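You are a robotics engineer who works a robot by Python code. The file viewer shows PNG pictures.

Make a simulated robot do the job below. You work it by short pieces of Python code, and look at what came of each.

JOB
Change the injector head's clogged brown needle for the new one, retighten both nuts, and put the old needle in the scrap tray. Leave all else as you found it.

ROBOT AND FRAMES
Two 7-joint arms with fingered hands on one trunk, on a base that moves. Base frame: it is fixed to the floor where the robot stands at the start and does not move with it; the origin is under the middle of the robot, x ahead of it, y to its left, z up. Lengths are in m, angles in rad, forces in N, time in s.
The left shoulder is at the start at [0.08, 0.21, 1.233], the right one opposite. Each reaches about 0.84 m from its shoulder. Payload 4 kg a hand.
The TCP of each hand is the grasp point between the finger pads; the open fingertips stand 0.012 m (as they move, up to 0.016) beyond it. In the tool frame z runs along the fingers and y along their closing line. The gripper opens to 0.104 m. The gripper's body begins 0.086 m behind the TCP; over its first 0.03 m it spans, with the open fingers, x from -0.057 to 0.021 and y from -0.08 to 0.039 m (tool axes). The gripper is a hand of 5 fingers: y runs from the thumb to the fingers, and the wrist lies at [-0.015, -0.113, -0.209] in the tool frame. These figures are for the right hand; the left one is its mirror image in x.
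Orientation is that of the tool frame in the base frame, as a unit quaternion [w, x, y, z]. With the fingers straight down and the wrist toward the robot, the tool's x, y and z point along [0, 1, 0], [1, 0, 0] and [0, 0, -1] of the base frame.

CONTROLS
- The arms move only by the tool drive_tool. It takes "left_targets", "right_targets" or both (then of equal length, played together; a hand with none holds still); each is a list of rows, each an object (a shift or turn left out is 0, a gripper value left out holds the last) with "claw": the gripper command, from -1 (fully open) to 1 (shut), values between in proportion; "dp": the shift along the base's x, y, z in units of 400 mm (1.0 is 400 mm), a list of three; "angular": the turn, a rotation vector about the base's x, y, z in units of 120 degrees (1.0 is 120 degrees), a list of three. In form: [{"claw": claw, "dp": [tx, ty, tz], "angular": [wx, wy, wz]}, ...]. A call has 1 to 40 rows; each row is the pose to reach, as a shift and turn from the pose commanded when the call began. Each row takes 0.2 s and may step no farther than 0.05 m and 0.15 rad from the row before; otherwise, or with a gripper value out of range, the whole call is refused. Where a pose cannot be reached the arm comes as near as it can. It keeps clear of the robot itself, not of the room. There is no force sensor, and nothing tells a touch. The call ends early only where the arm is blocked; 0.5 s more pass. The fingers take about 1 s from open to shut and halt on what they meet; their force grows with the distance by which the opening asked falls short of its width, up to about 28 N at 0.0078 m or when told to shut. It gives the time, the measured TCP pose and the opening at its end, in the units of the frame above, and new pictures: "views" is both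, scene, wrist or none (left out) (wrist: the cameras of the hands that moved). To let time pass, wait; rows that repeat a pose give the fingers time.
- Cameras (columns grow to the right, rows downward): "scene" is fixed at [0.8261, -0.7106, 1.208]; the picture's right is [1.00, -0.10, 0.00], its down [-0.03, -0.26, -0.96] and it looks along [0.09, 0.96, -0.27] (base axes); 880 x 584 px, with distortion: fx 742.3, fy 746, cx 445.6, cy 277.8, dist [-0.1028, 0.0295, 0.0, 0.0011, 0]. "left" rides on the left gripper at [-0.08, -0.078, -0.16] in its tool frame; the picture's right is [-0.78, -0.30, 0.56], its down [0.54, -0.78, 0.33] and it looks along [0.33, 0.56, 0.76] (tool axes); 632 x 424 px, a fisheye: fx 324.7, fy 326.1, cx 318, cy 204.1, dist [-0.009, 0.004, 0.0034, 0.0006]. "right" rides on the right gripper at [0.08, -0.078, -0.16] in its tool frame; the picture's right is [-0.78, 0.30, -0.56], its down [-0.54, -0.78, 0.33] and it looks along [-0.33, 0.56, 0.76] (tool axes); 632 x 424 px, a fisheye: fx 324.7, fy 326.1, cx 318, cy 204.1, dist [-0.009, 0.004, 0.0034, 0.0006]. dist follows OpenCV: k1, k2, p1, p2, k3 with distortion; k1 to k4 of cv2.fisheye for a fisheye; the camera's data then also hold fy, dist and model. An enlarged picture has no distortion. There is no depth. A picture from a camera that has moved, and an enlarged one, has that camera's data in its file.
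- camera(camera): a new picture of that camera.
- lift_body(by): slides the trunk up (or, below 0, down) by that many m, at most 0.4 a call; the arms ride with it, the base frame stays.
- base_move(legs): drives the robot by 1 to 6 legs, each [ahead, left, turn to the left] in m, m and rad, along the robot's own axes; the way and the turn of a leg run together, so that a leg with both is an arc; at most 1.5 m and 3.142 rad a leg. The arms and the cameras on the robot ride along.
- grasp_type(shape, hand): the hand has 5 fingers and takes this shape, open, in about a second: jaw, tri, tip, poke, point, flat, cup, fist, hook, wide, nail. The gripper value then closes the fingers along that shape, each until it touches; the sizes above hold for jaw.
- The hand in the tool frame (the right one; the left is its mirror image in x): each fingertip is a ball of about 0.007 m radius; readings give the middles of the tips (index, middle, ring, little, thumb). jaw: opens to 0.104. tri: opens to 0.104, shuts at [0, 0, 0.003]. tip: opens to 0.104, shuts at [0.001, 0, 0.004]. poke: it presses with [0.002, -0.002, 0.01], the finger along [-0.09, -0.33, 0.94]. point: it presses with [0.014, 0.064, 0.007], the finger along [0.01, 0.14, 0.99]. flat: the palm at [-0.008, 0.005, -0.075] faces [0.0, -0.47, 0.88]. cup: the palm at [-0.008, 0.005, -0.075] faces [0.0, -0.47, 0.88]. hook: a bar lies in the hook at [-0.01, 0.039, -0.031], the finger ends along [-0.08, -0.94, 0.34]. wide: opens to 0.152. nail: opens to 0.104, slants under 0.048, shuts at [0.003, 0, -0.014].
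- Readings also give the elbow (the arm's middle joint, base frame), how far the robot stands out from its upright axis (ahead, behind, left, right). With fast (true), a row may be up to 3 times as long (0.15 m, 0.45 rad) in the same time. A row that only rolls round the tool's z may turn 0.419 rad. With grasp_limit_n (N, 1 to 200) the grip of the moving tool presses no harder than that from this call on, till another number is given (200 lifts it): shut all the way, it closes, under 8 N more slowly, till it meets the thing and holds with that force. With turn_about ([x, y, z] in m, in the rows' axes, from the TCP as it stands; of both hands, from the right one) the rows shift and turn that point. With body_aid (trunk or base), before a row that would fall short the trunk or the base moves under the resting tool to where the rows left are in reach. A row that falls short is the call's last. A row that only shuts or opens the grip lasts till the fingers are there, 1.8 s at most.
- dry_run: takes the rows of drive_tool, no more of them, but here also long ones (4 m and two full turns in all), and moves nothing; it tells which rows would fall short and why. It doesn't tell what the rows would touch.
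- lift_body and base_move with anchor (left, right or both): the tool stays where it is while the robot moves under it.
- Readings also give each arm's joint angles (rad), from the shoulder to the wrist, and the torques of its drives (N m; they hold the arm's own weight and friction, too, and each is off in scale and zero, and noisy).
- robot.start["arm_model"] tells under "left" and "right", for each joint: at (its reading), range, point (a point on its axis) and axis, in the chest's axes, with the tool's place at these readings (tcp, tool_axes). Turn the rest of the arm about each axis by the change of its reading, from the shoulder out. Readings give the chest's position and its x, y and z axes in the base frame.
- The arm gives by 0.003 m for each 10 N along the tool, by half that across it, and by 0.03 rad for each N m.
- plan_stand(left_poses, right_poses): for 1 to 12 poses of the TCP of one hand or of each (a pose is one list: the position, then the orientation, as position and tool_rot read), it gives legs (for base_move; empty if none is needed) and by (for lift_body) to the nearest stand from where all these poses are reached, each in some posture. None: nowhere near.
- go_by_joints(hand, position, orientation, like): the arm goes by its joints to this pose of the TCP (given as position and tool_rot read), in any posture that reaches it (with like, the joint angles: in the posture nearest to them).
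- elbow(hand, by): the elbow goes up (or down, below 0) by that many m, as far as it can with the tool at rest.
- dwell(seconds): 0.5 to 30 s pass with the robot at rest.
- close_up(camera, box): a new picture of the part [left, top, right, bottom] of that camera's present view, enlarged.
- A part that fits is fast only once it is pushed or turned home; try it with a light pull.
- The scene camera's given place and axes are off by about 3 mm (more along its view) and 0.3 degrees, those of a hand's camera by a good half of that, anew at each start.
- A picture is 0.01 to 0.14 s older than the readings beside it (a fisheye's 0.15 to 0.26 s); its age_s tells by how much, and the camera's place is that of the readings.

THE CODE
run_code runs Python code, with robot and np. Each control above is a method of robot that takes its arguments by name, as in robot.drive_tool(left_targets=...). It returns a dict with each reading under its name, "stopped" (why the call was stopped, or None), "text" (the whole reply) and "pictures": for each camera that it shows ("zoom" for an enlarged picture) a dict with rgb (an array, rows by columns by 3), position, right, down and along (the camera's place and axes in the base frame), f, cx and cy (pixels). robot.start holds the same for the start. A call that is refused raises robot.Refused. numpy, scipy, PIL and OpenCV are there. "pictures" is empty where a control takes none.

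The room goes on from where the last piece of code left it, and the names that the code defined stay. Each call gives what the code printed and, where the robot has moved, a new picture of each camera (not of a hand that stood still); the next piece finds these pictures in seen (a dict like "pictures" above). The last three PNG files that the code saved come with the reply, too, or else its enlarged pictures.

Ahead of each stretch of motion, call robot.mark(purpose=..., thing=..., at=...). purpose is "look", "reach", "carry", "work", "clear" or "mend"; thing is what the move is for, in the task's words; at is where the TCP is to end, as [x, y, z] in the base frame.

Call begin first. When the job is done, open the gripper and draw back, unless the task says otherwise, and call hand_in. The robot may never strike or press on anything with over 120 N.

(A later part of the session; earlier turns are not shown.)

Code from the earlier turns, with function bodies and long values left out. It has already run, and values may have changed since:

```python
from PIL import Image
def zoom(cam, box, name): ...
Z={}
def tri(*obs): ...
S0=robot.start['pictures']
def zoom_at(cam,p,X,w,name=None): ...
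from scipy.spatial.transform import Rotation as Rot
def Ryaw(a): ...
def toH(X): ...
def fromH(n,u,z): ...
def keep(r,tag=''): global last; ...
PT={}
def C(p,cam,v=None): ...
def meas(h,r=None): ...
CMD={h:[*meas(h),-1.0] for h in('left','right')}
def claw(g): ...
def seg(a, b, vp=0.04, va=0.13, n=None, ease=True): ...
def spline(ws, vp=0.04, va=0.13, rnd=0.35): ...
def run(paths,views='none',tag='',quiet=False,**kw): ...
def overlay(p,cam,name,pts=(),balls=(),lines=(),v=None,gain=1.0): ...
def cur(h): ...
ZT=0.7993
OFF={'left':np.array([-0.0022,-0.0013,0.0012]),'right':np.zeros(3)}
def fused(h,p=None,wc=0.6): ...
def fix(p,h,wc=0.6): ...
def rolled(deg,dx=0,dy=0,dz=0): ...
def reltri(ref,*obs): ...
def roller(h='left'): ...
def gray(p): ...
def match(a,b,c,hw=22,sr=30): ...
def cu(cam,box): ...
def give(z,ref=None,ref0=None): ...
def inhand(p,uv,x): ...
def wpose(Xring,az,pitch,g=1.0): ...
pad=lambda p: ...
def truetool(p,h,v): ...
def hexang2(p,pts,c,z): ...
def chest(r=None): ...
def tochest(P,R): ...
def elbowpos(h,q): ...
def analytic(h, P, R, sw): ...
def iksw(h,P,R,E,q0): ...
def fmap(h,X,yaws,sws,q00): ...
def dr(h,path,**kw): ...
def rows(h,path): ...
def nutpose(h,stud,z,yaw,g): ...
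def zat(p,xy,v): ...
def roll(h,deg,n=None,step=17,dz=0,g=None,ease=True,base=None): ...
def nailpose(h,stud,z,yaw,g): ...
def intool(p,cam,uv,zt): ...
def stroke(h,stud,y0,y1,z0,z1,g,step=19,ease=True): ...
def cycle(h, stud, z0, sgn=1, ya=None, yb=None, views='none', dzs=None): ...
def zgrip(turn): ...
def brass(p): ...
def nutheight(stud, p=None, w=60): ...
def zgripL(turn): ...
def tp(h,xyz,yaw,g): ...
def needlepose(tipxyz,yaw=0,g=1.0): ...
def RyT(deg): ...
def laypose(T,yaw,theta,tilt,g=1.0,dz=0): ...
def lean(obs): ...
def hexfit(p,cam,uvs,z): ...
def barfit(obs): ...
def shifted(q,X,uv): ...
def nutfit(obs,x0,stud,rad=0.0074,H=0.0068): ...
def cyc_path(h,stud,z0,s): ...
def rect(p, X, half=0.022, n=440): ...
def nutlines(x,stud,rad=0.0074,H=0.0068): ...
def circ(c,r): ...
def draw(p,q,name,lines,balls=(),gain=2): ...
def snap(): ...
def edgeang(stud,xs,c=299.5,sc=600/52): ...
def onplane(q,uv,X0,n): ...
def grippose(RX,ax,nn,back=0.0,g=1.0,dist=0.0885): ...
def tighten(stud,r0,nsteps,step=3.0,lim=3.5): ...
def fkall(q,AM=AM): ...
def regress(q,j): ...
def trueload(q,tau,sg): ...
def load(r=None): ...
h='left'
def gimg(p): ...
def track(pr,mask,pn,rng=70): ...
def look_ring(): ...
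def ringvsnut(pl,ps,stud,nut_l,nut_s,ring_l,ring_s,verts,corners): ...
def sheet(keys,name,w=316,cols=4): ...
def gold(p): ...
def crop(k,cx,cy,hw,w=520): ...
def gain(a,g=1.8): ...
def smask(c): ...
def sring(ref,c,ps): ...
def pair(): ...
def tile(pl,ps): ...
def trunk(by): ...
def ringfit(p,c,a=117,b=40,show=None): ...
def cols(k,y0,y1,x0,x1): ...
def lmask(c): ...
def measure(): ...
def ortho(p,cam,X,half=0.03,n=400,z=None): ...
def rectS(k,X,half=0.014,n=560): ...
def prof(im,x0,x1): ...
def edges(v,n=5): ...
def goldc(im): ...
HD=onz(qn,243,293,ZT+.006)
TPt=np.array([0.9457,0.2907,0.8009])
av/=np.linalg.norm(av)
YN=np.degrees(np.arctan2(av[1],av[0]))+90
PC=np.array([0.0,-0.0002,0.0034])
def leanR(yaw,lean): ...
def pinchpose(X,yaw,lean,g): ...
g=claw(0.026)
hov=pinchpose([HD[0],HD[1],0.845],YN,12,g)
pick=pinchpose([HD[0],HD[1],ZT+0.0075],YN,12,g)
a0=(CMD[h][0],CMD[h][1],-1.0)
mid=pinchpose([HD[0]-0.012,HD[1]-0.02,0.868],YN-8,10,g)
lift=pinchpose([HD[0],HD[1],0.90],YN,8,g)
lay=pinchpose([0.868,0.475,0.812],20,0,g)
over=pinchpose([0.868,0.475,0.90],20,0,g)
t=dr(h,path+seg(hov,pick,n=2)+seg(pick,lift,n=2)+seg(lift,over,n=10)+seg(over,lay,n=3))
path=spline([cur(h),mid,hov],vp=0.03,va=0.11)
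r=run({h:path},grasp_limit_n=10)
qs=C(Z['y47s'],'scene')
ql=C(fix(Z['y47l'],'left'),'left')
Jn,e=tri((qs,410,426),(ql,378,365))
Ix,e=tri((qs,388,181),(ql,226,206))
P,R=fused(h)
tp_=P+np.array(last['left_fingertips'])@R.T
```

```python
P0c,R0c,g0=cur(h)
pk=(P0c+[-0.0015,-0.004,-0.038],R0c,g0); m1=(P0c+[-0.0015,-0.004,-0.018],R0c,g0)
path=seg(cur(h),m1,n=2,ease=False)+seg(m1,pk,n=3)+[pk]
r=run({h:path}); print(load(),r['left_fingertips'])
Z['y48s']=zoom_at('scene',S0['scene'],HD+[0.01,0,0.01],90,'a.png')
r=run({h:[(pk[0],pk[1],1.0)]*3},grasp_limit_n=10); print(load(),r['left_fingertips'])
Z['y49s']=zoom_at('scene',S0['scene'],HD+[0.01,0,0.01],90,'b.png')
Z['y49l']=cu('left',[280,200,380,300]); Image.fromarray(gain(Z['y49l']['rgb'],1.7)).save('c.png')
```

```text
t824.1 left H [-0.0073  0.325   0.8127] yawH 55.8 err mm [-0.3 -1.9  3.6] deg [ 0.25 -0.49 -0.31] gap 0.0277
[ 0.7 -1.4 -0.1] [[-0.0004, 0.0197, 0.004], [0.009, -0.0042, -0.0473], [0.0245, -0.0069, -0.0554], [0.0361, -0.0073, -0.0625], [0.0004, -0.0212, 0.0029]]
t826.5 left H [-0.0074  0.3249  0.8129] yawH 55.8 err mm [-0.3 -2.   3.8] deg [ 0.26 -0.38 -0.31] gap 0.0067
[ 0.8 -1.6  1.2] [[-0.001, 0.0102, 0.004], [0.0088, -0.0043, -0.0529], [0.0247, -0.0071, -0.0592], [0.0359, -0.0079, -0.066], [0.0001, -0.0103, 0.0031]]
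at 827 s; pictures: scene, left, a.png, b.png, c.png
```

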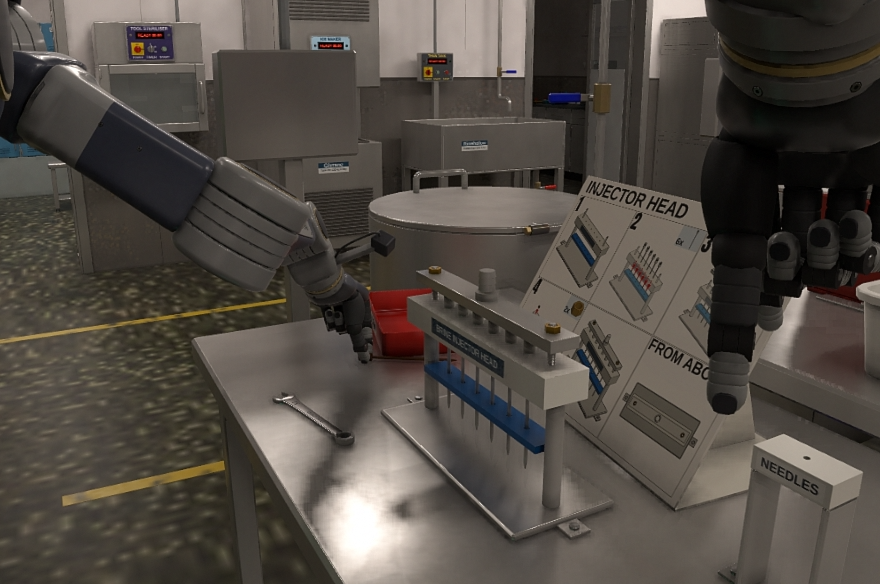

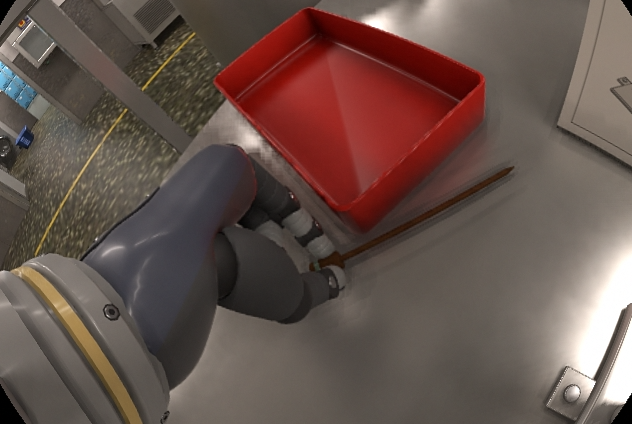

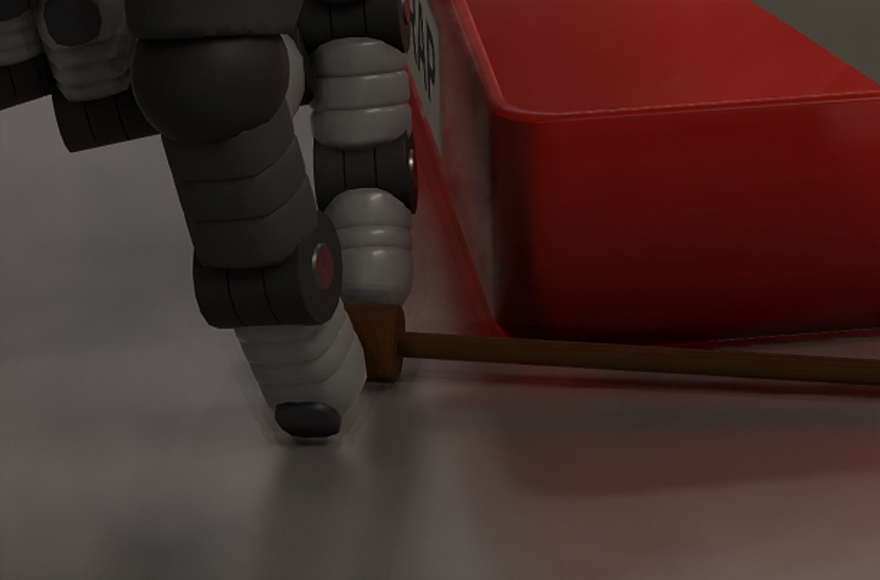

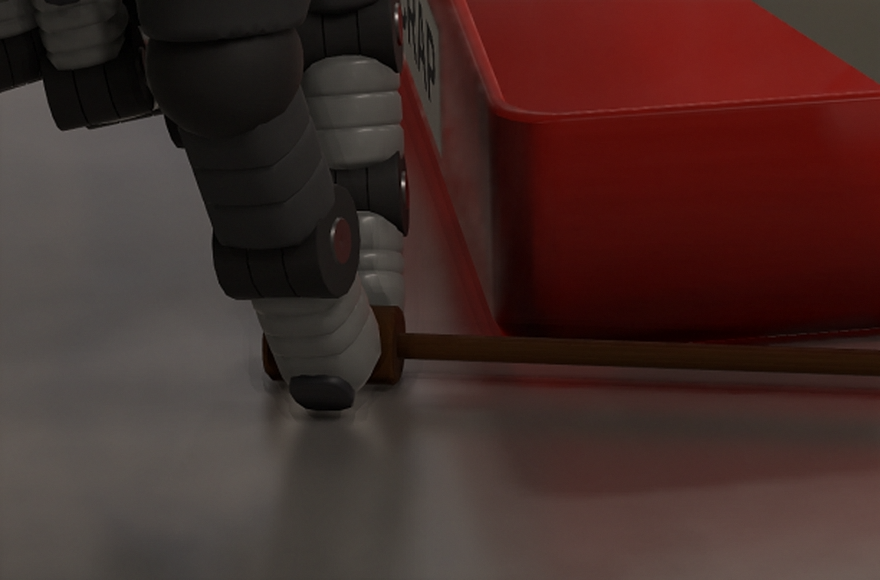

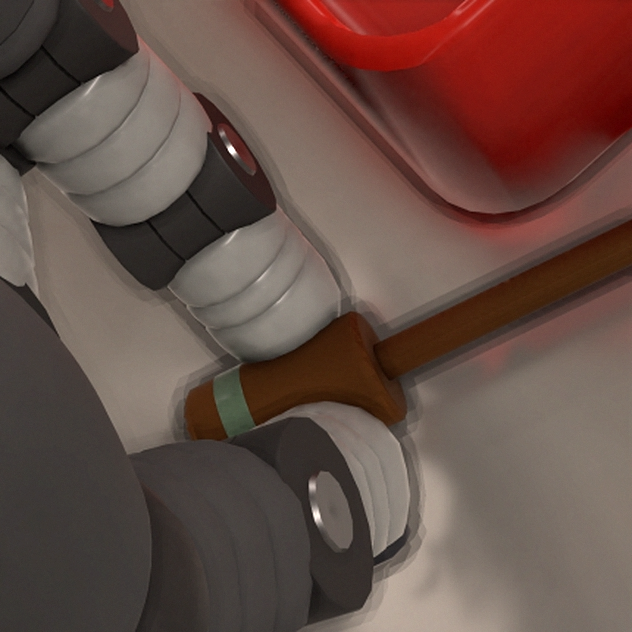

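```python
robot.mark(purpose='mend',thing='pinch the old needle lower on its head',at=[float(x) for x in pk[0]-[0,0,.0025]])
go=claw(0.017)
pk2=(pk[0]+[0.001,-0.0002,-0.0028],pk[1],go)
r=run({h:[(pk[0],pk[1],go),(pk[0],pk[1],go),pk2,pk2]}); print(load(),r['left_fingertips'])
r=run({h:[(pk2[0],pk2[1],1.0)]*2},grasp_limit_n=10); print(load(),r['left_fingertips'])
Z['y50s']=zoom_at('scene',S0['scene'],HD+[0.01,0,0.01],90,'b.png')
Z['y50l']=cu('left',[280,200,380,300]); Image.fromarray(gain(Z['y50l']['rgb'],1.7)).save('c.png')
```

```text
t829.2 left H [-0.0058  0.3252  0.8121] yawH 55.8 err mm [-0.  -0.9  5.8] deg [ 0.26 -0.38 -0.31] gap 0.0167
[ 0.4 -0.9  4.4] [[-0.0008, 0.0149, 0.0038], [0.0095, -0.0036, -0.0579], [0.0242, -0.0062, -0.0638], [0.0366, -0.006, -0.0706], [0.0009, -0.0167, 0.0026]]
t830.2 left H [-0.0057  0.3244  0.8122] yawH 55.8 err mm [ 0.4 -1.6  5.9] deg [ 0.15 -0.36 -0.32] gap 0.0087
[1.1 0.7 4.7] [[-0.0014, 0.0074, 0.004], [0.0092, -0.004, -0.0477], [0.025, -0.007, -0.056], [0.0365, -0.0078, -0.0623], [0.0016, -0.0157, 0.0028]]
at 831 s; pictures: scene, b.png, c.png
```

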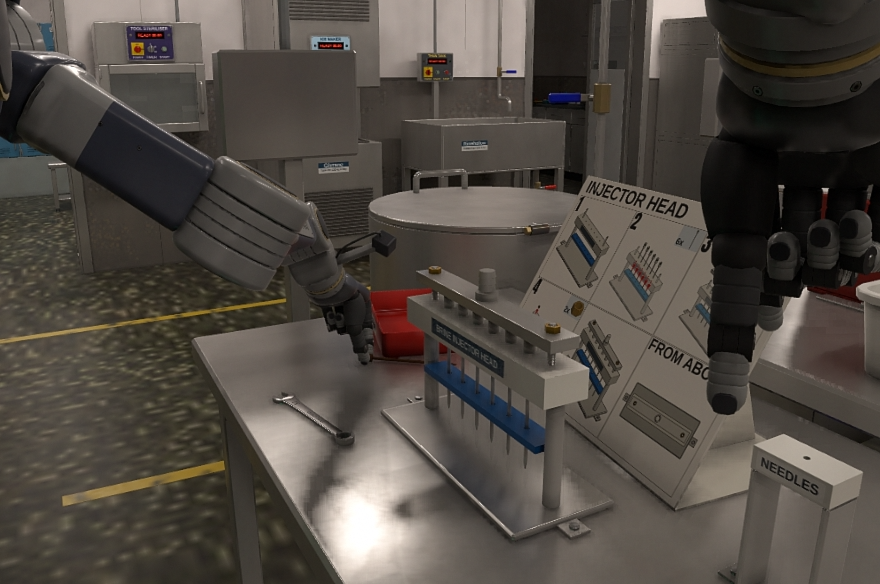

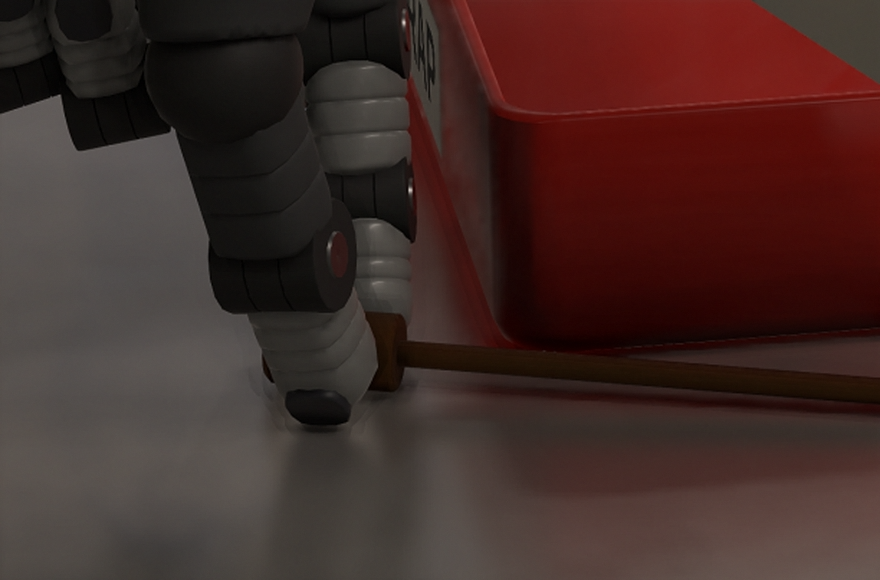

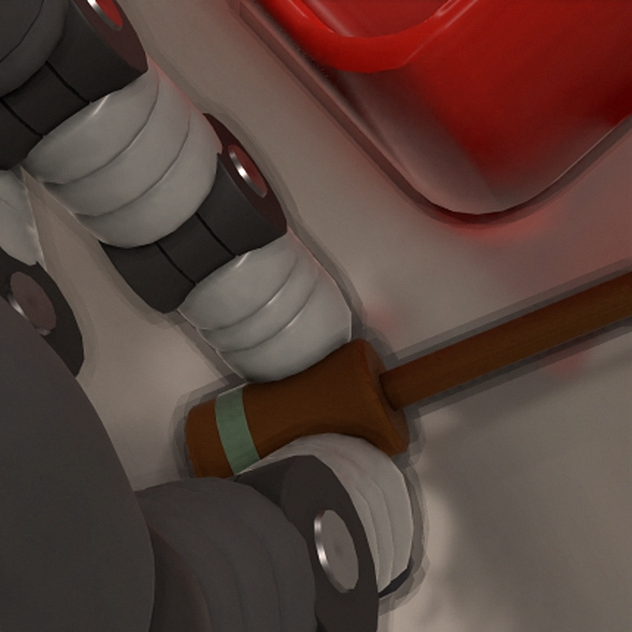

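```python
P0c,R0c,_=cur(h)
robot.mark(purpose='carry',thing='old brown needle to the scrap tray',at=[0.868,0.475,0.815])
path=[(P0c+[0,0,z],R0c,1.0) for z in (.002,.004,.007,.013,.021,.030,.039,.046,.050)]
r=run({h:path}); print(load(),r['left_fingertips'])
Z['y51s']=zoom_at('scene',S0['scene'],HD+[0.05,0,0.035],170,'a.png')
Z['y51l']=cu('left',[280,200,380,300]); Image.fromarray(gain(Z['y51l']['rgb'],1.7)).save('b.png')
```

```text
t833.4 left H [-0.0073  0.3243  0.8598] yawH 55.7 err mm [-1.  -2.3  3.5] deg [ 0.39 -0.39 -0.41] gap 0.0072
[-0.2 -0.4  0.3] [[-0.0018, 0.0085, 0.0039], [0.0077, -0.0032, -0.0569], [0.025, -0.005, -0.0636], [0.0356, -0.0062, -0.069], [-0.0001, -0.0129, 0.0017]]
at 834 s; pictures: scene, left, a.png, b.png
```

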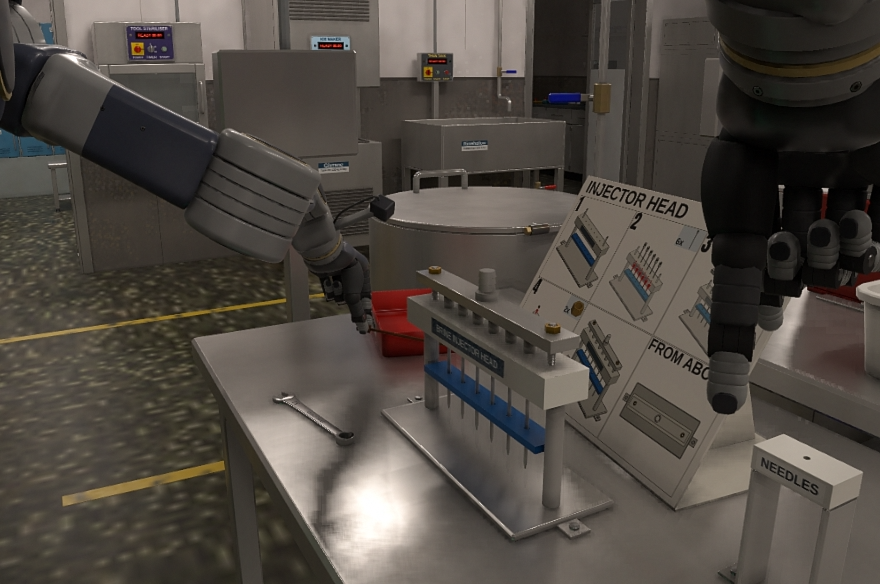

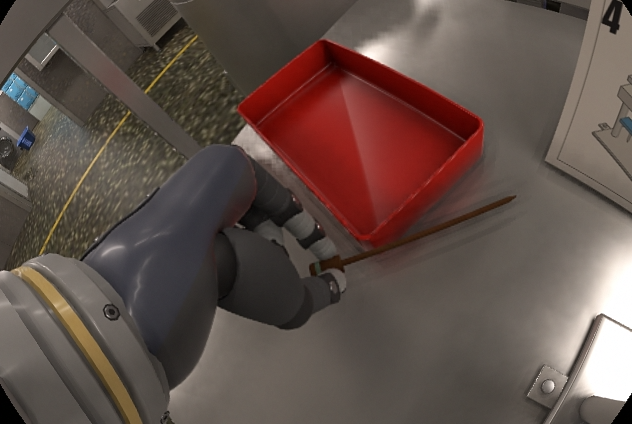

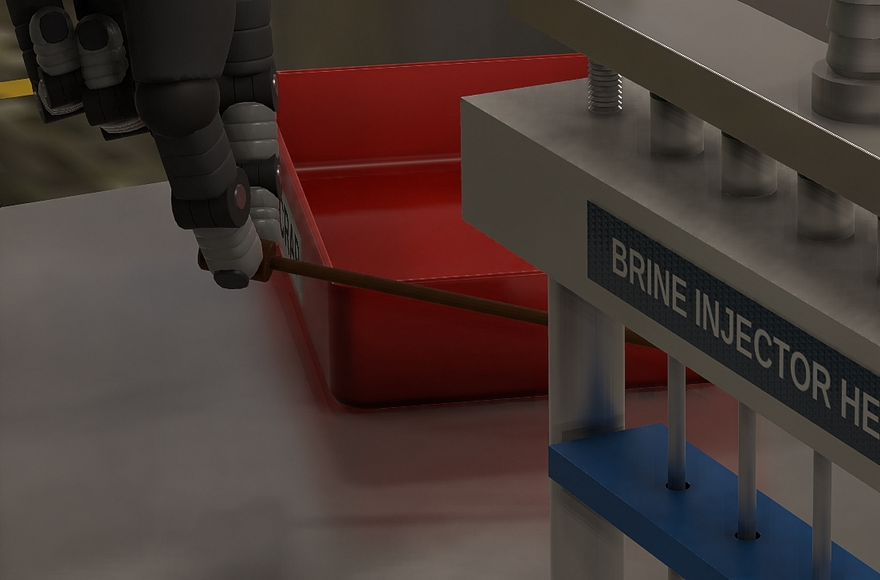

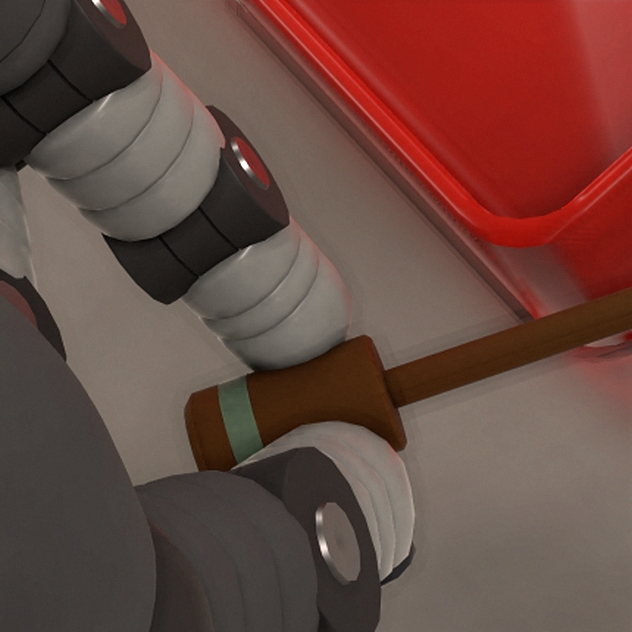

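```python
over=pinchpose([0.869,0.474,0.895],20,10,1.0)
way=[cur(h),pinchpose([0.818,0.322,0.905],YN-3,12,1.0),pinchpose([0.846,0.405,0.925],50,12,1.0),pinchpose([0.867,0.468,0.915],24,11,1.0),over]
path=spline(way,vp=0.025,va=0.1); lay=pinchpose([0.869,0.474,0.811],20,3,1.0)
t=dr(h,path+seg(over,lay,n=4)); print(len(path),t)
if t.startswith('every'):
    r=run({h:path}); print(load(),r['left_fingertips'],r['left_joint angles'])
Z['y52s']=zoom_at('scene',S0['scene'],np.array([0.885,0.43,0.86]),170,'a.png')
Z['y52l']=zoom('left',[270,90,590,410],'b.png')
```

```text
14 every row is in reach
t839.5 left H [0.1081 0.4523 0.899 ] yawH -2.5 err mm [-0.5 -1.1  1.9] deg [-0.24 -0.33  0.06] gap 0.0036
[-0.2  0.3  0.4] [[-0.003, 0.0017, 0.0034], [0.0077, -0.0036, -0.0582], [0.0243, -0.0039, -0.0648], [0.0372, -0.0062, -0.0697], [0.0006, -0.0078, 0.0025]] [0.449, 1.295, 1.384, 0.452, -0.618, -1.185, -1.054]
at 840 s; pictures: scene, left, a.png, b.png
```

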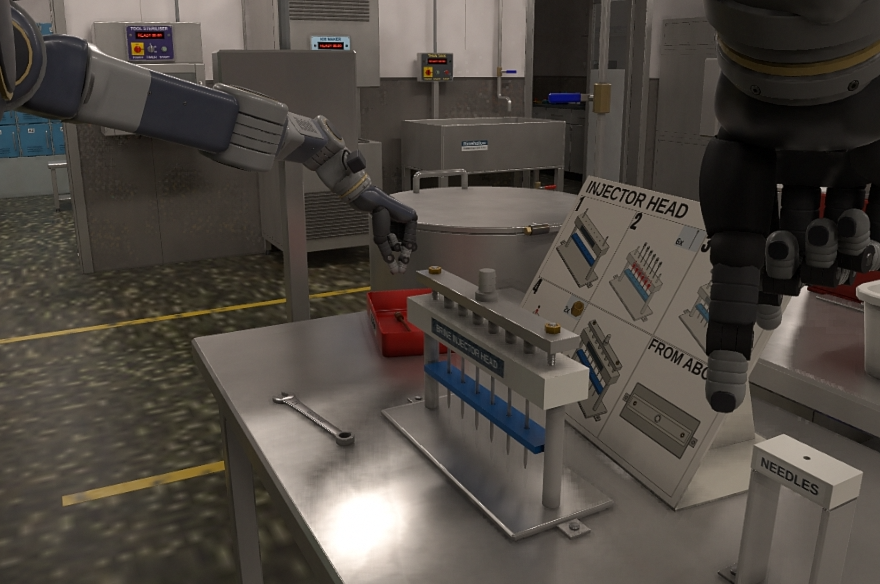

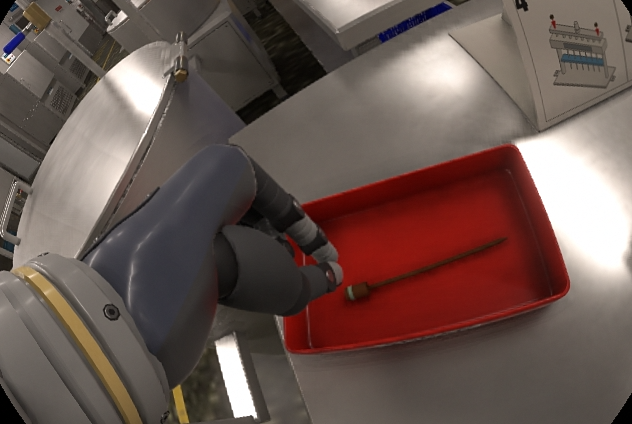

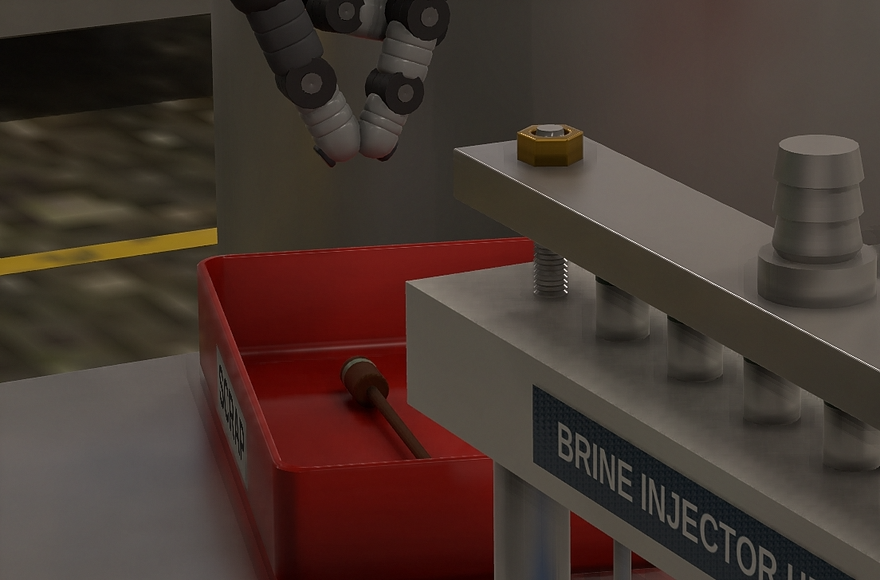

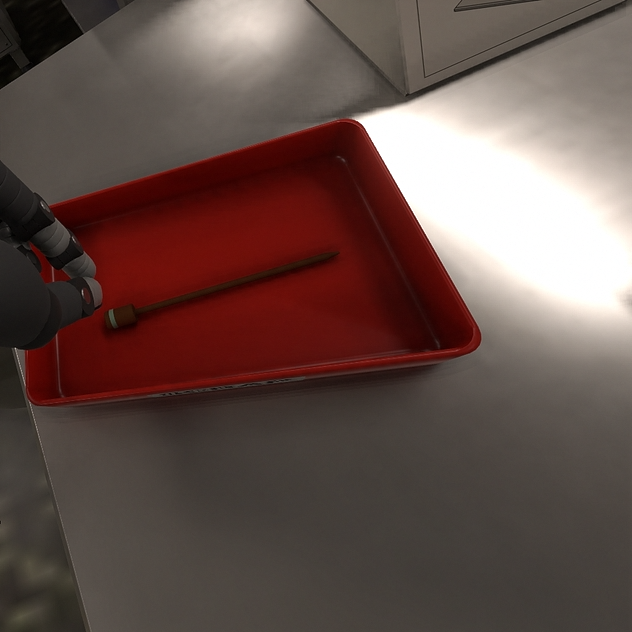

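```python
end=tp(h,fromH(-0.17,0.27,1.06),0,-1.0)
robot.mark(purpose='clear',thing='old brown needle in the scrap tray',at=[float(x) for x in end[0]])
path=spline([cur(h),tp(h,fromH(0.06,0.425,0.97),-2,-0.2),end],vp=0.035,va=0.1)
t=dr(h,path); print(t)
if t.startswith('every'):
    r=run({h:path}); print(r['left_finger_gap'],r['right_finger_gap'],toH(meas('right')[0]))
Z['fin_s']=zoom_at('scene',S0['scene'],fromH(0,0,0.905),290,'a.png')
Z['fin_l']=zoom('left',[180,20,560,400],'b.png')
Image.fromarray(S0['scene']['rgb']).save('c.png')
```

```text
every row is in reach
t843.4 left H [-0.1686  0.2669  1.0607] yawH -0.4 err mm [ 0.1 -3.4  2. ] deg [-0.22 -0.13 -0.38] gap 0.0974
0.0974 0.095 [-0.1094 -0.4141  1.0873]
at 844 s; pictures: scene, left, a.png, b.png, c.png
```

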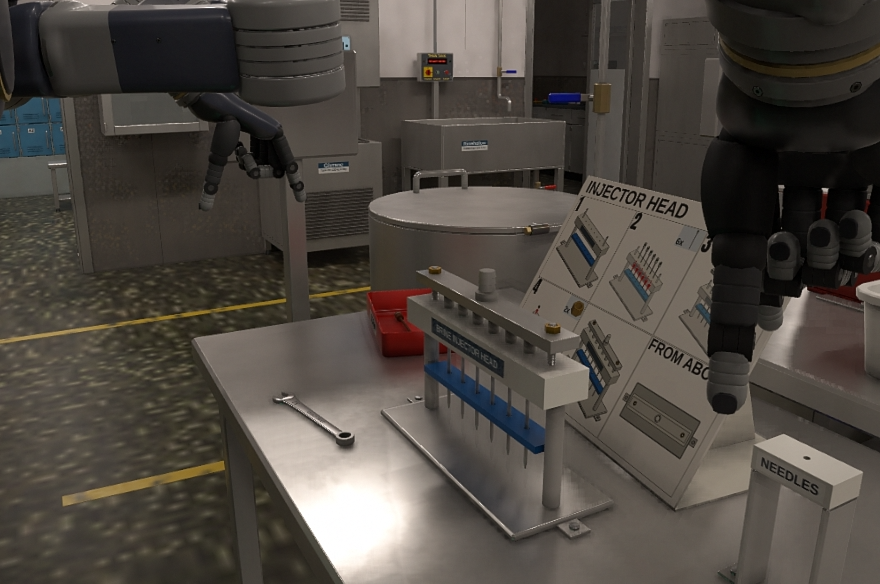

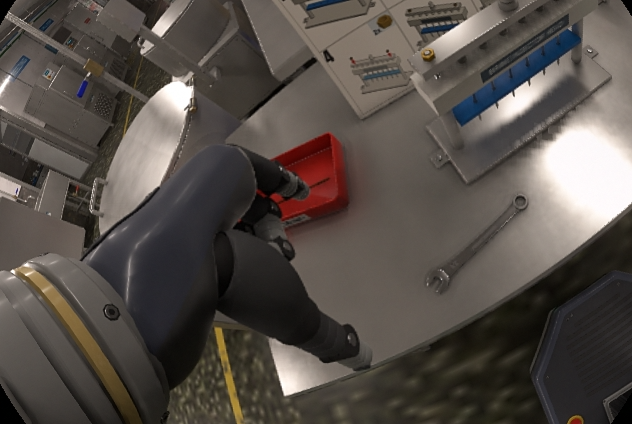

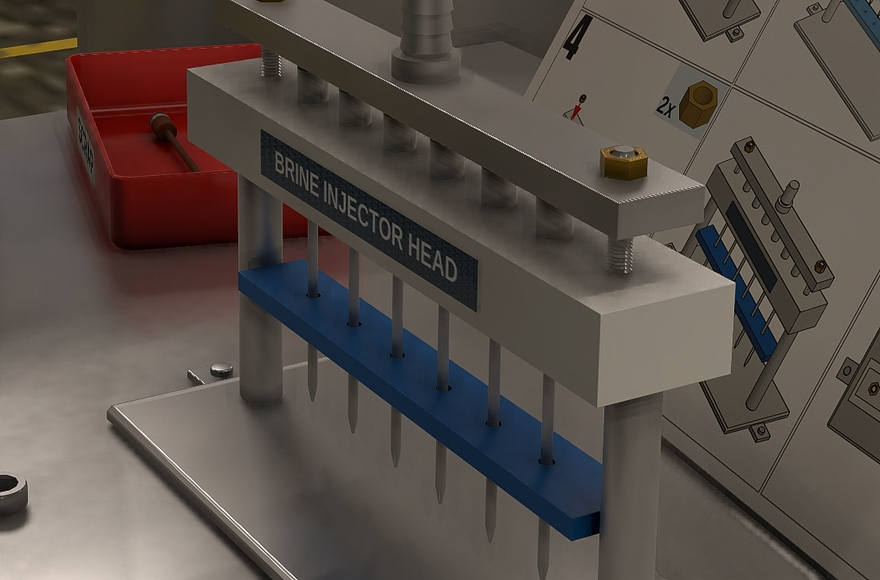

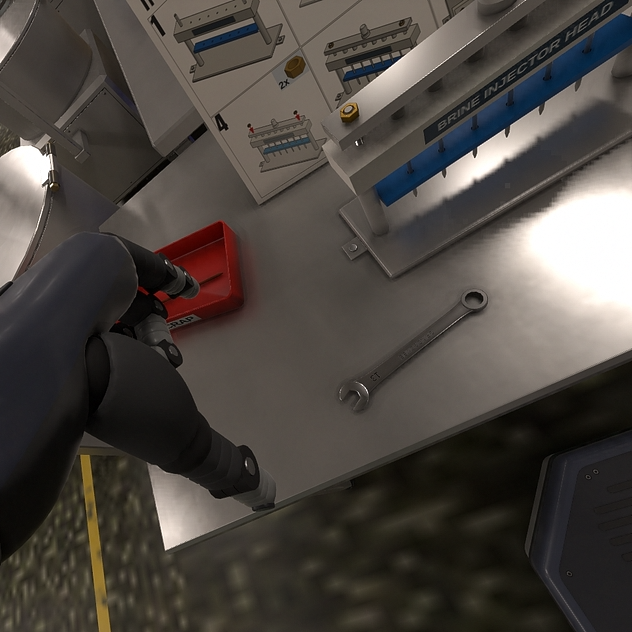

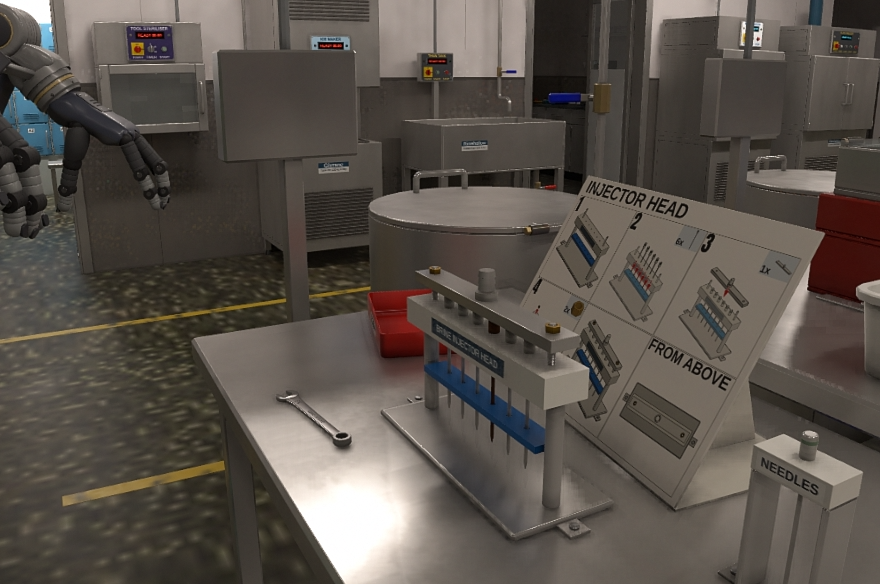

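```python
Z['fL']=zoom_at('scene',S0['scene'],PT['sL']+[0,0,-.006],60); Z['fR']=zoom_at('scene',S0['scene'],PT['sR']+[0,0,-.006],60)
XL=PT['sL']-[0,0,.004]; XR=PT['sR']-[0,0,.004]
ims=[rectS(k,X_,0.02,400) for k,X_ in (('nL',XL),('fL',XL),('nR',XR),('fR',XR))]
Image.fromarray(gain(np.hstack(ims),1.4)).save('a.png')
now=robot.camera(camera='scene')['pictures']['scene']['rgb']
A_=S0['scene']['rgb'][270:460,250:460]; B_=now[270:460,250:460]
Image.fromarray(gain(np.hstack([A_,B_]),1.3)).resize((1260,570),Image.BICUBIC).save('b.png')
```

```text
at 847 s; pictures: a.png, b.png
```

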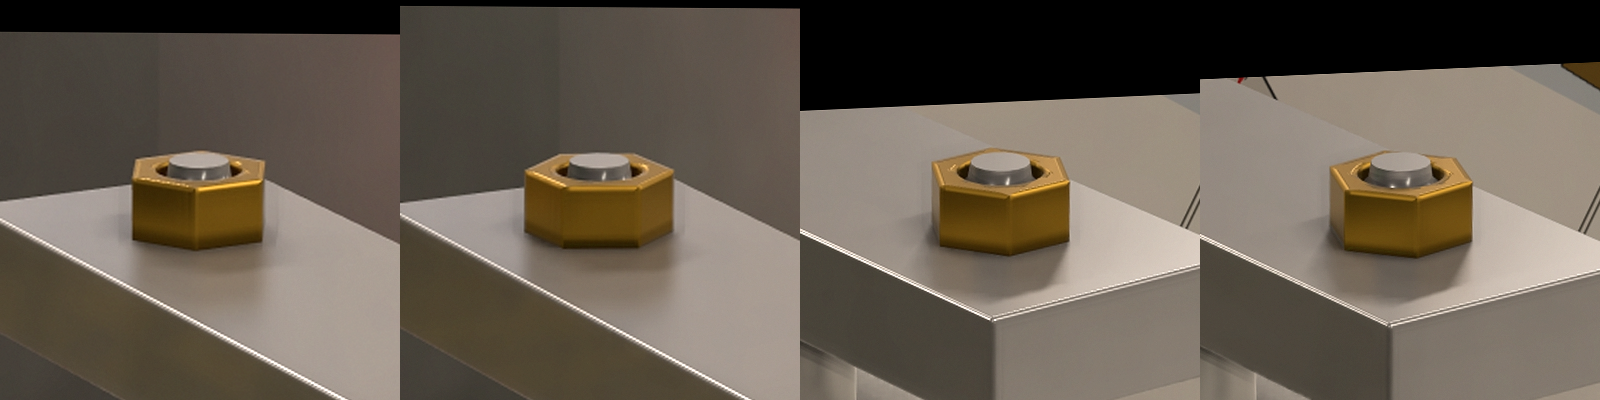

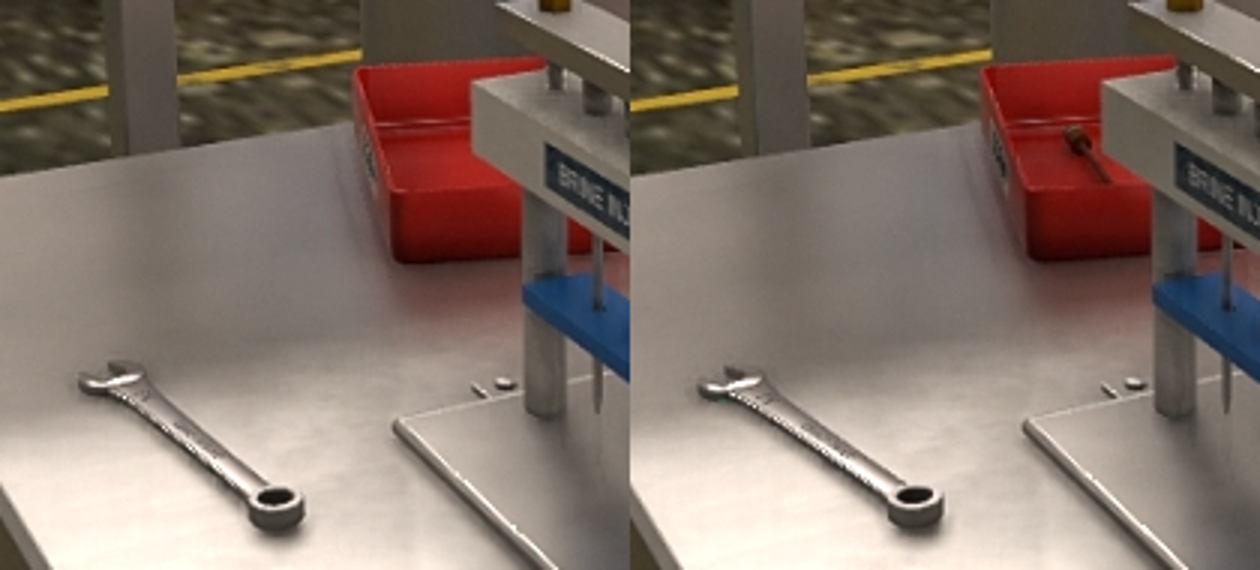

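Request:
hand_in()

```text
Handed in.
```

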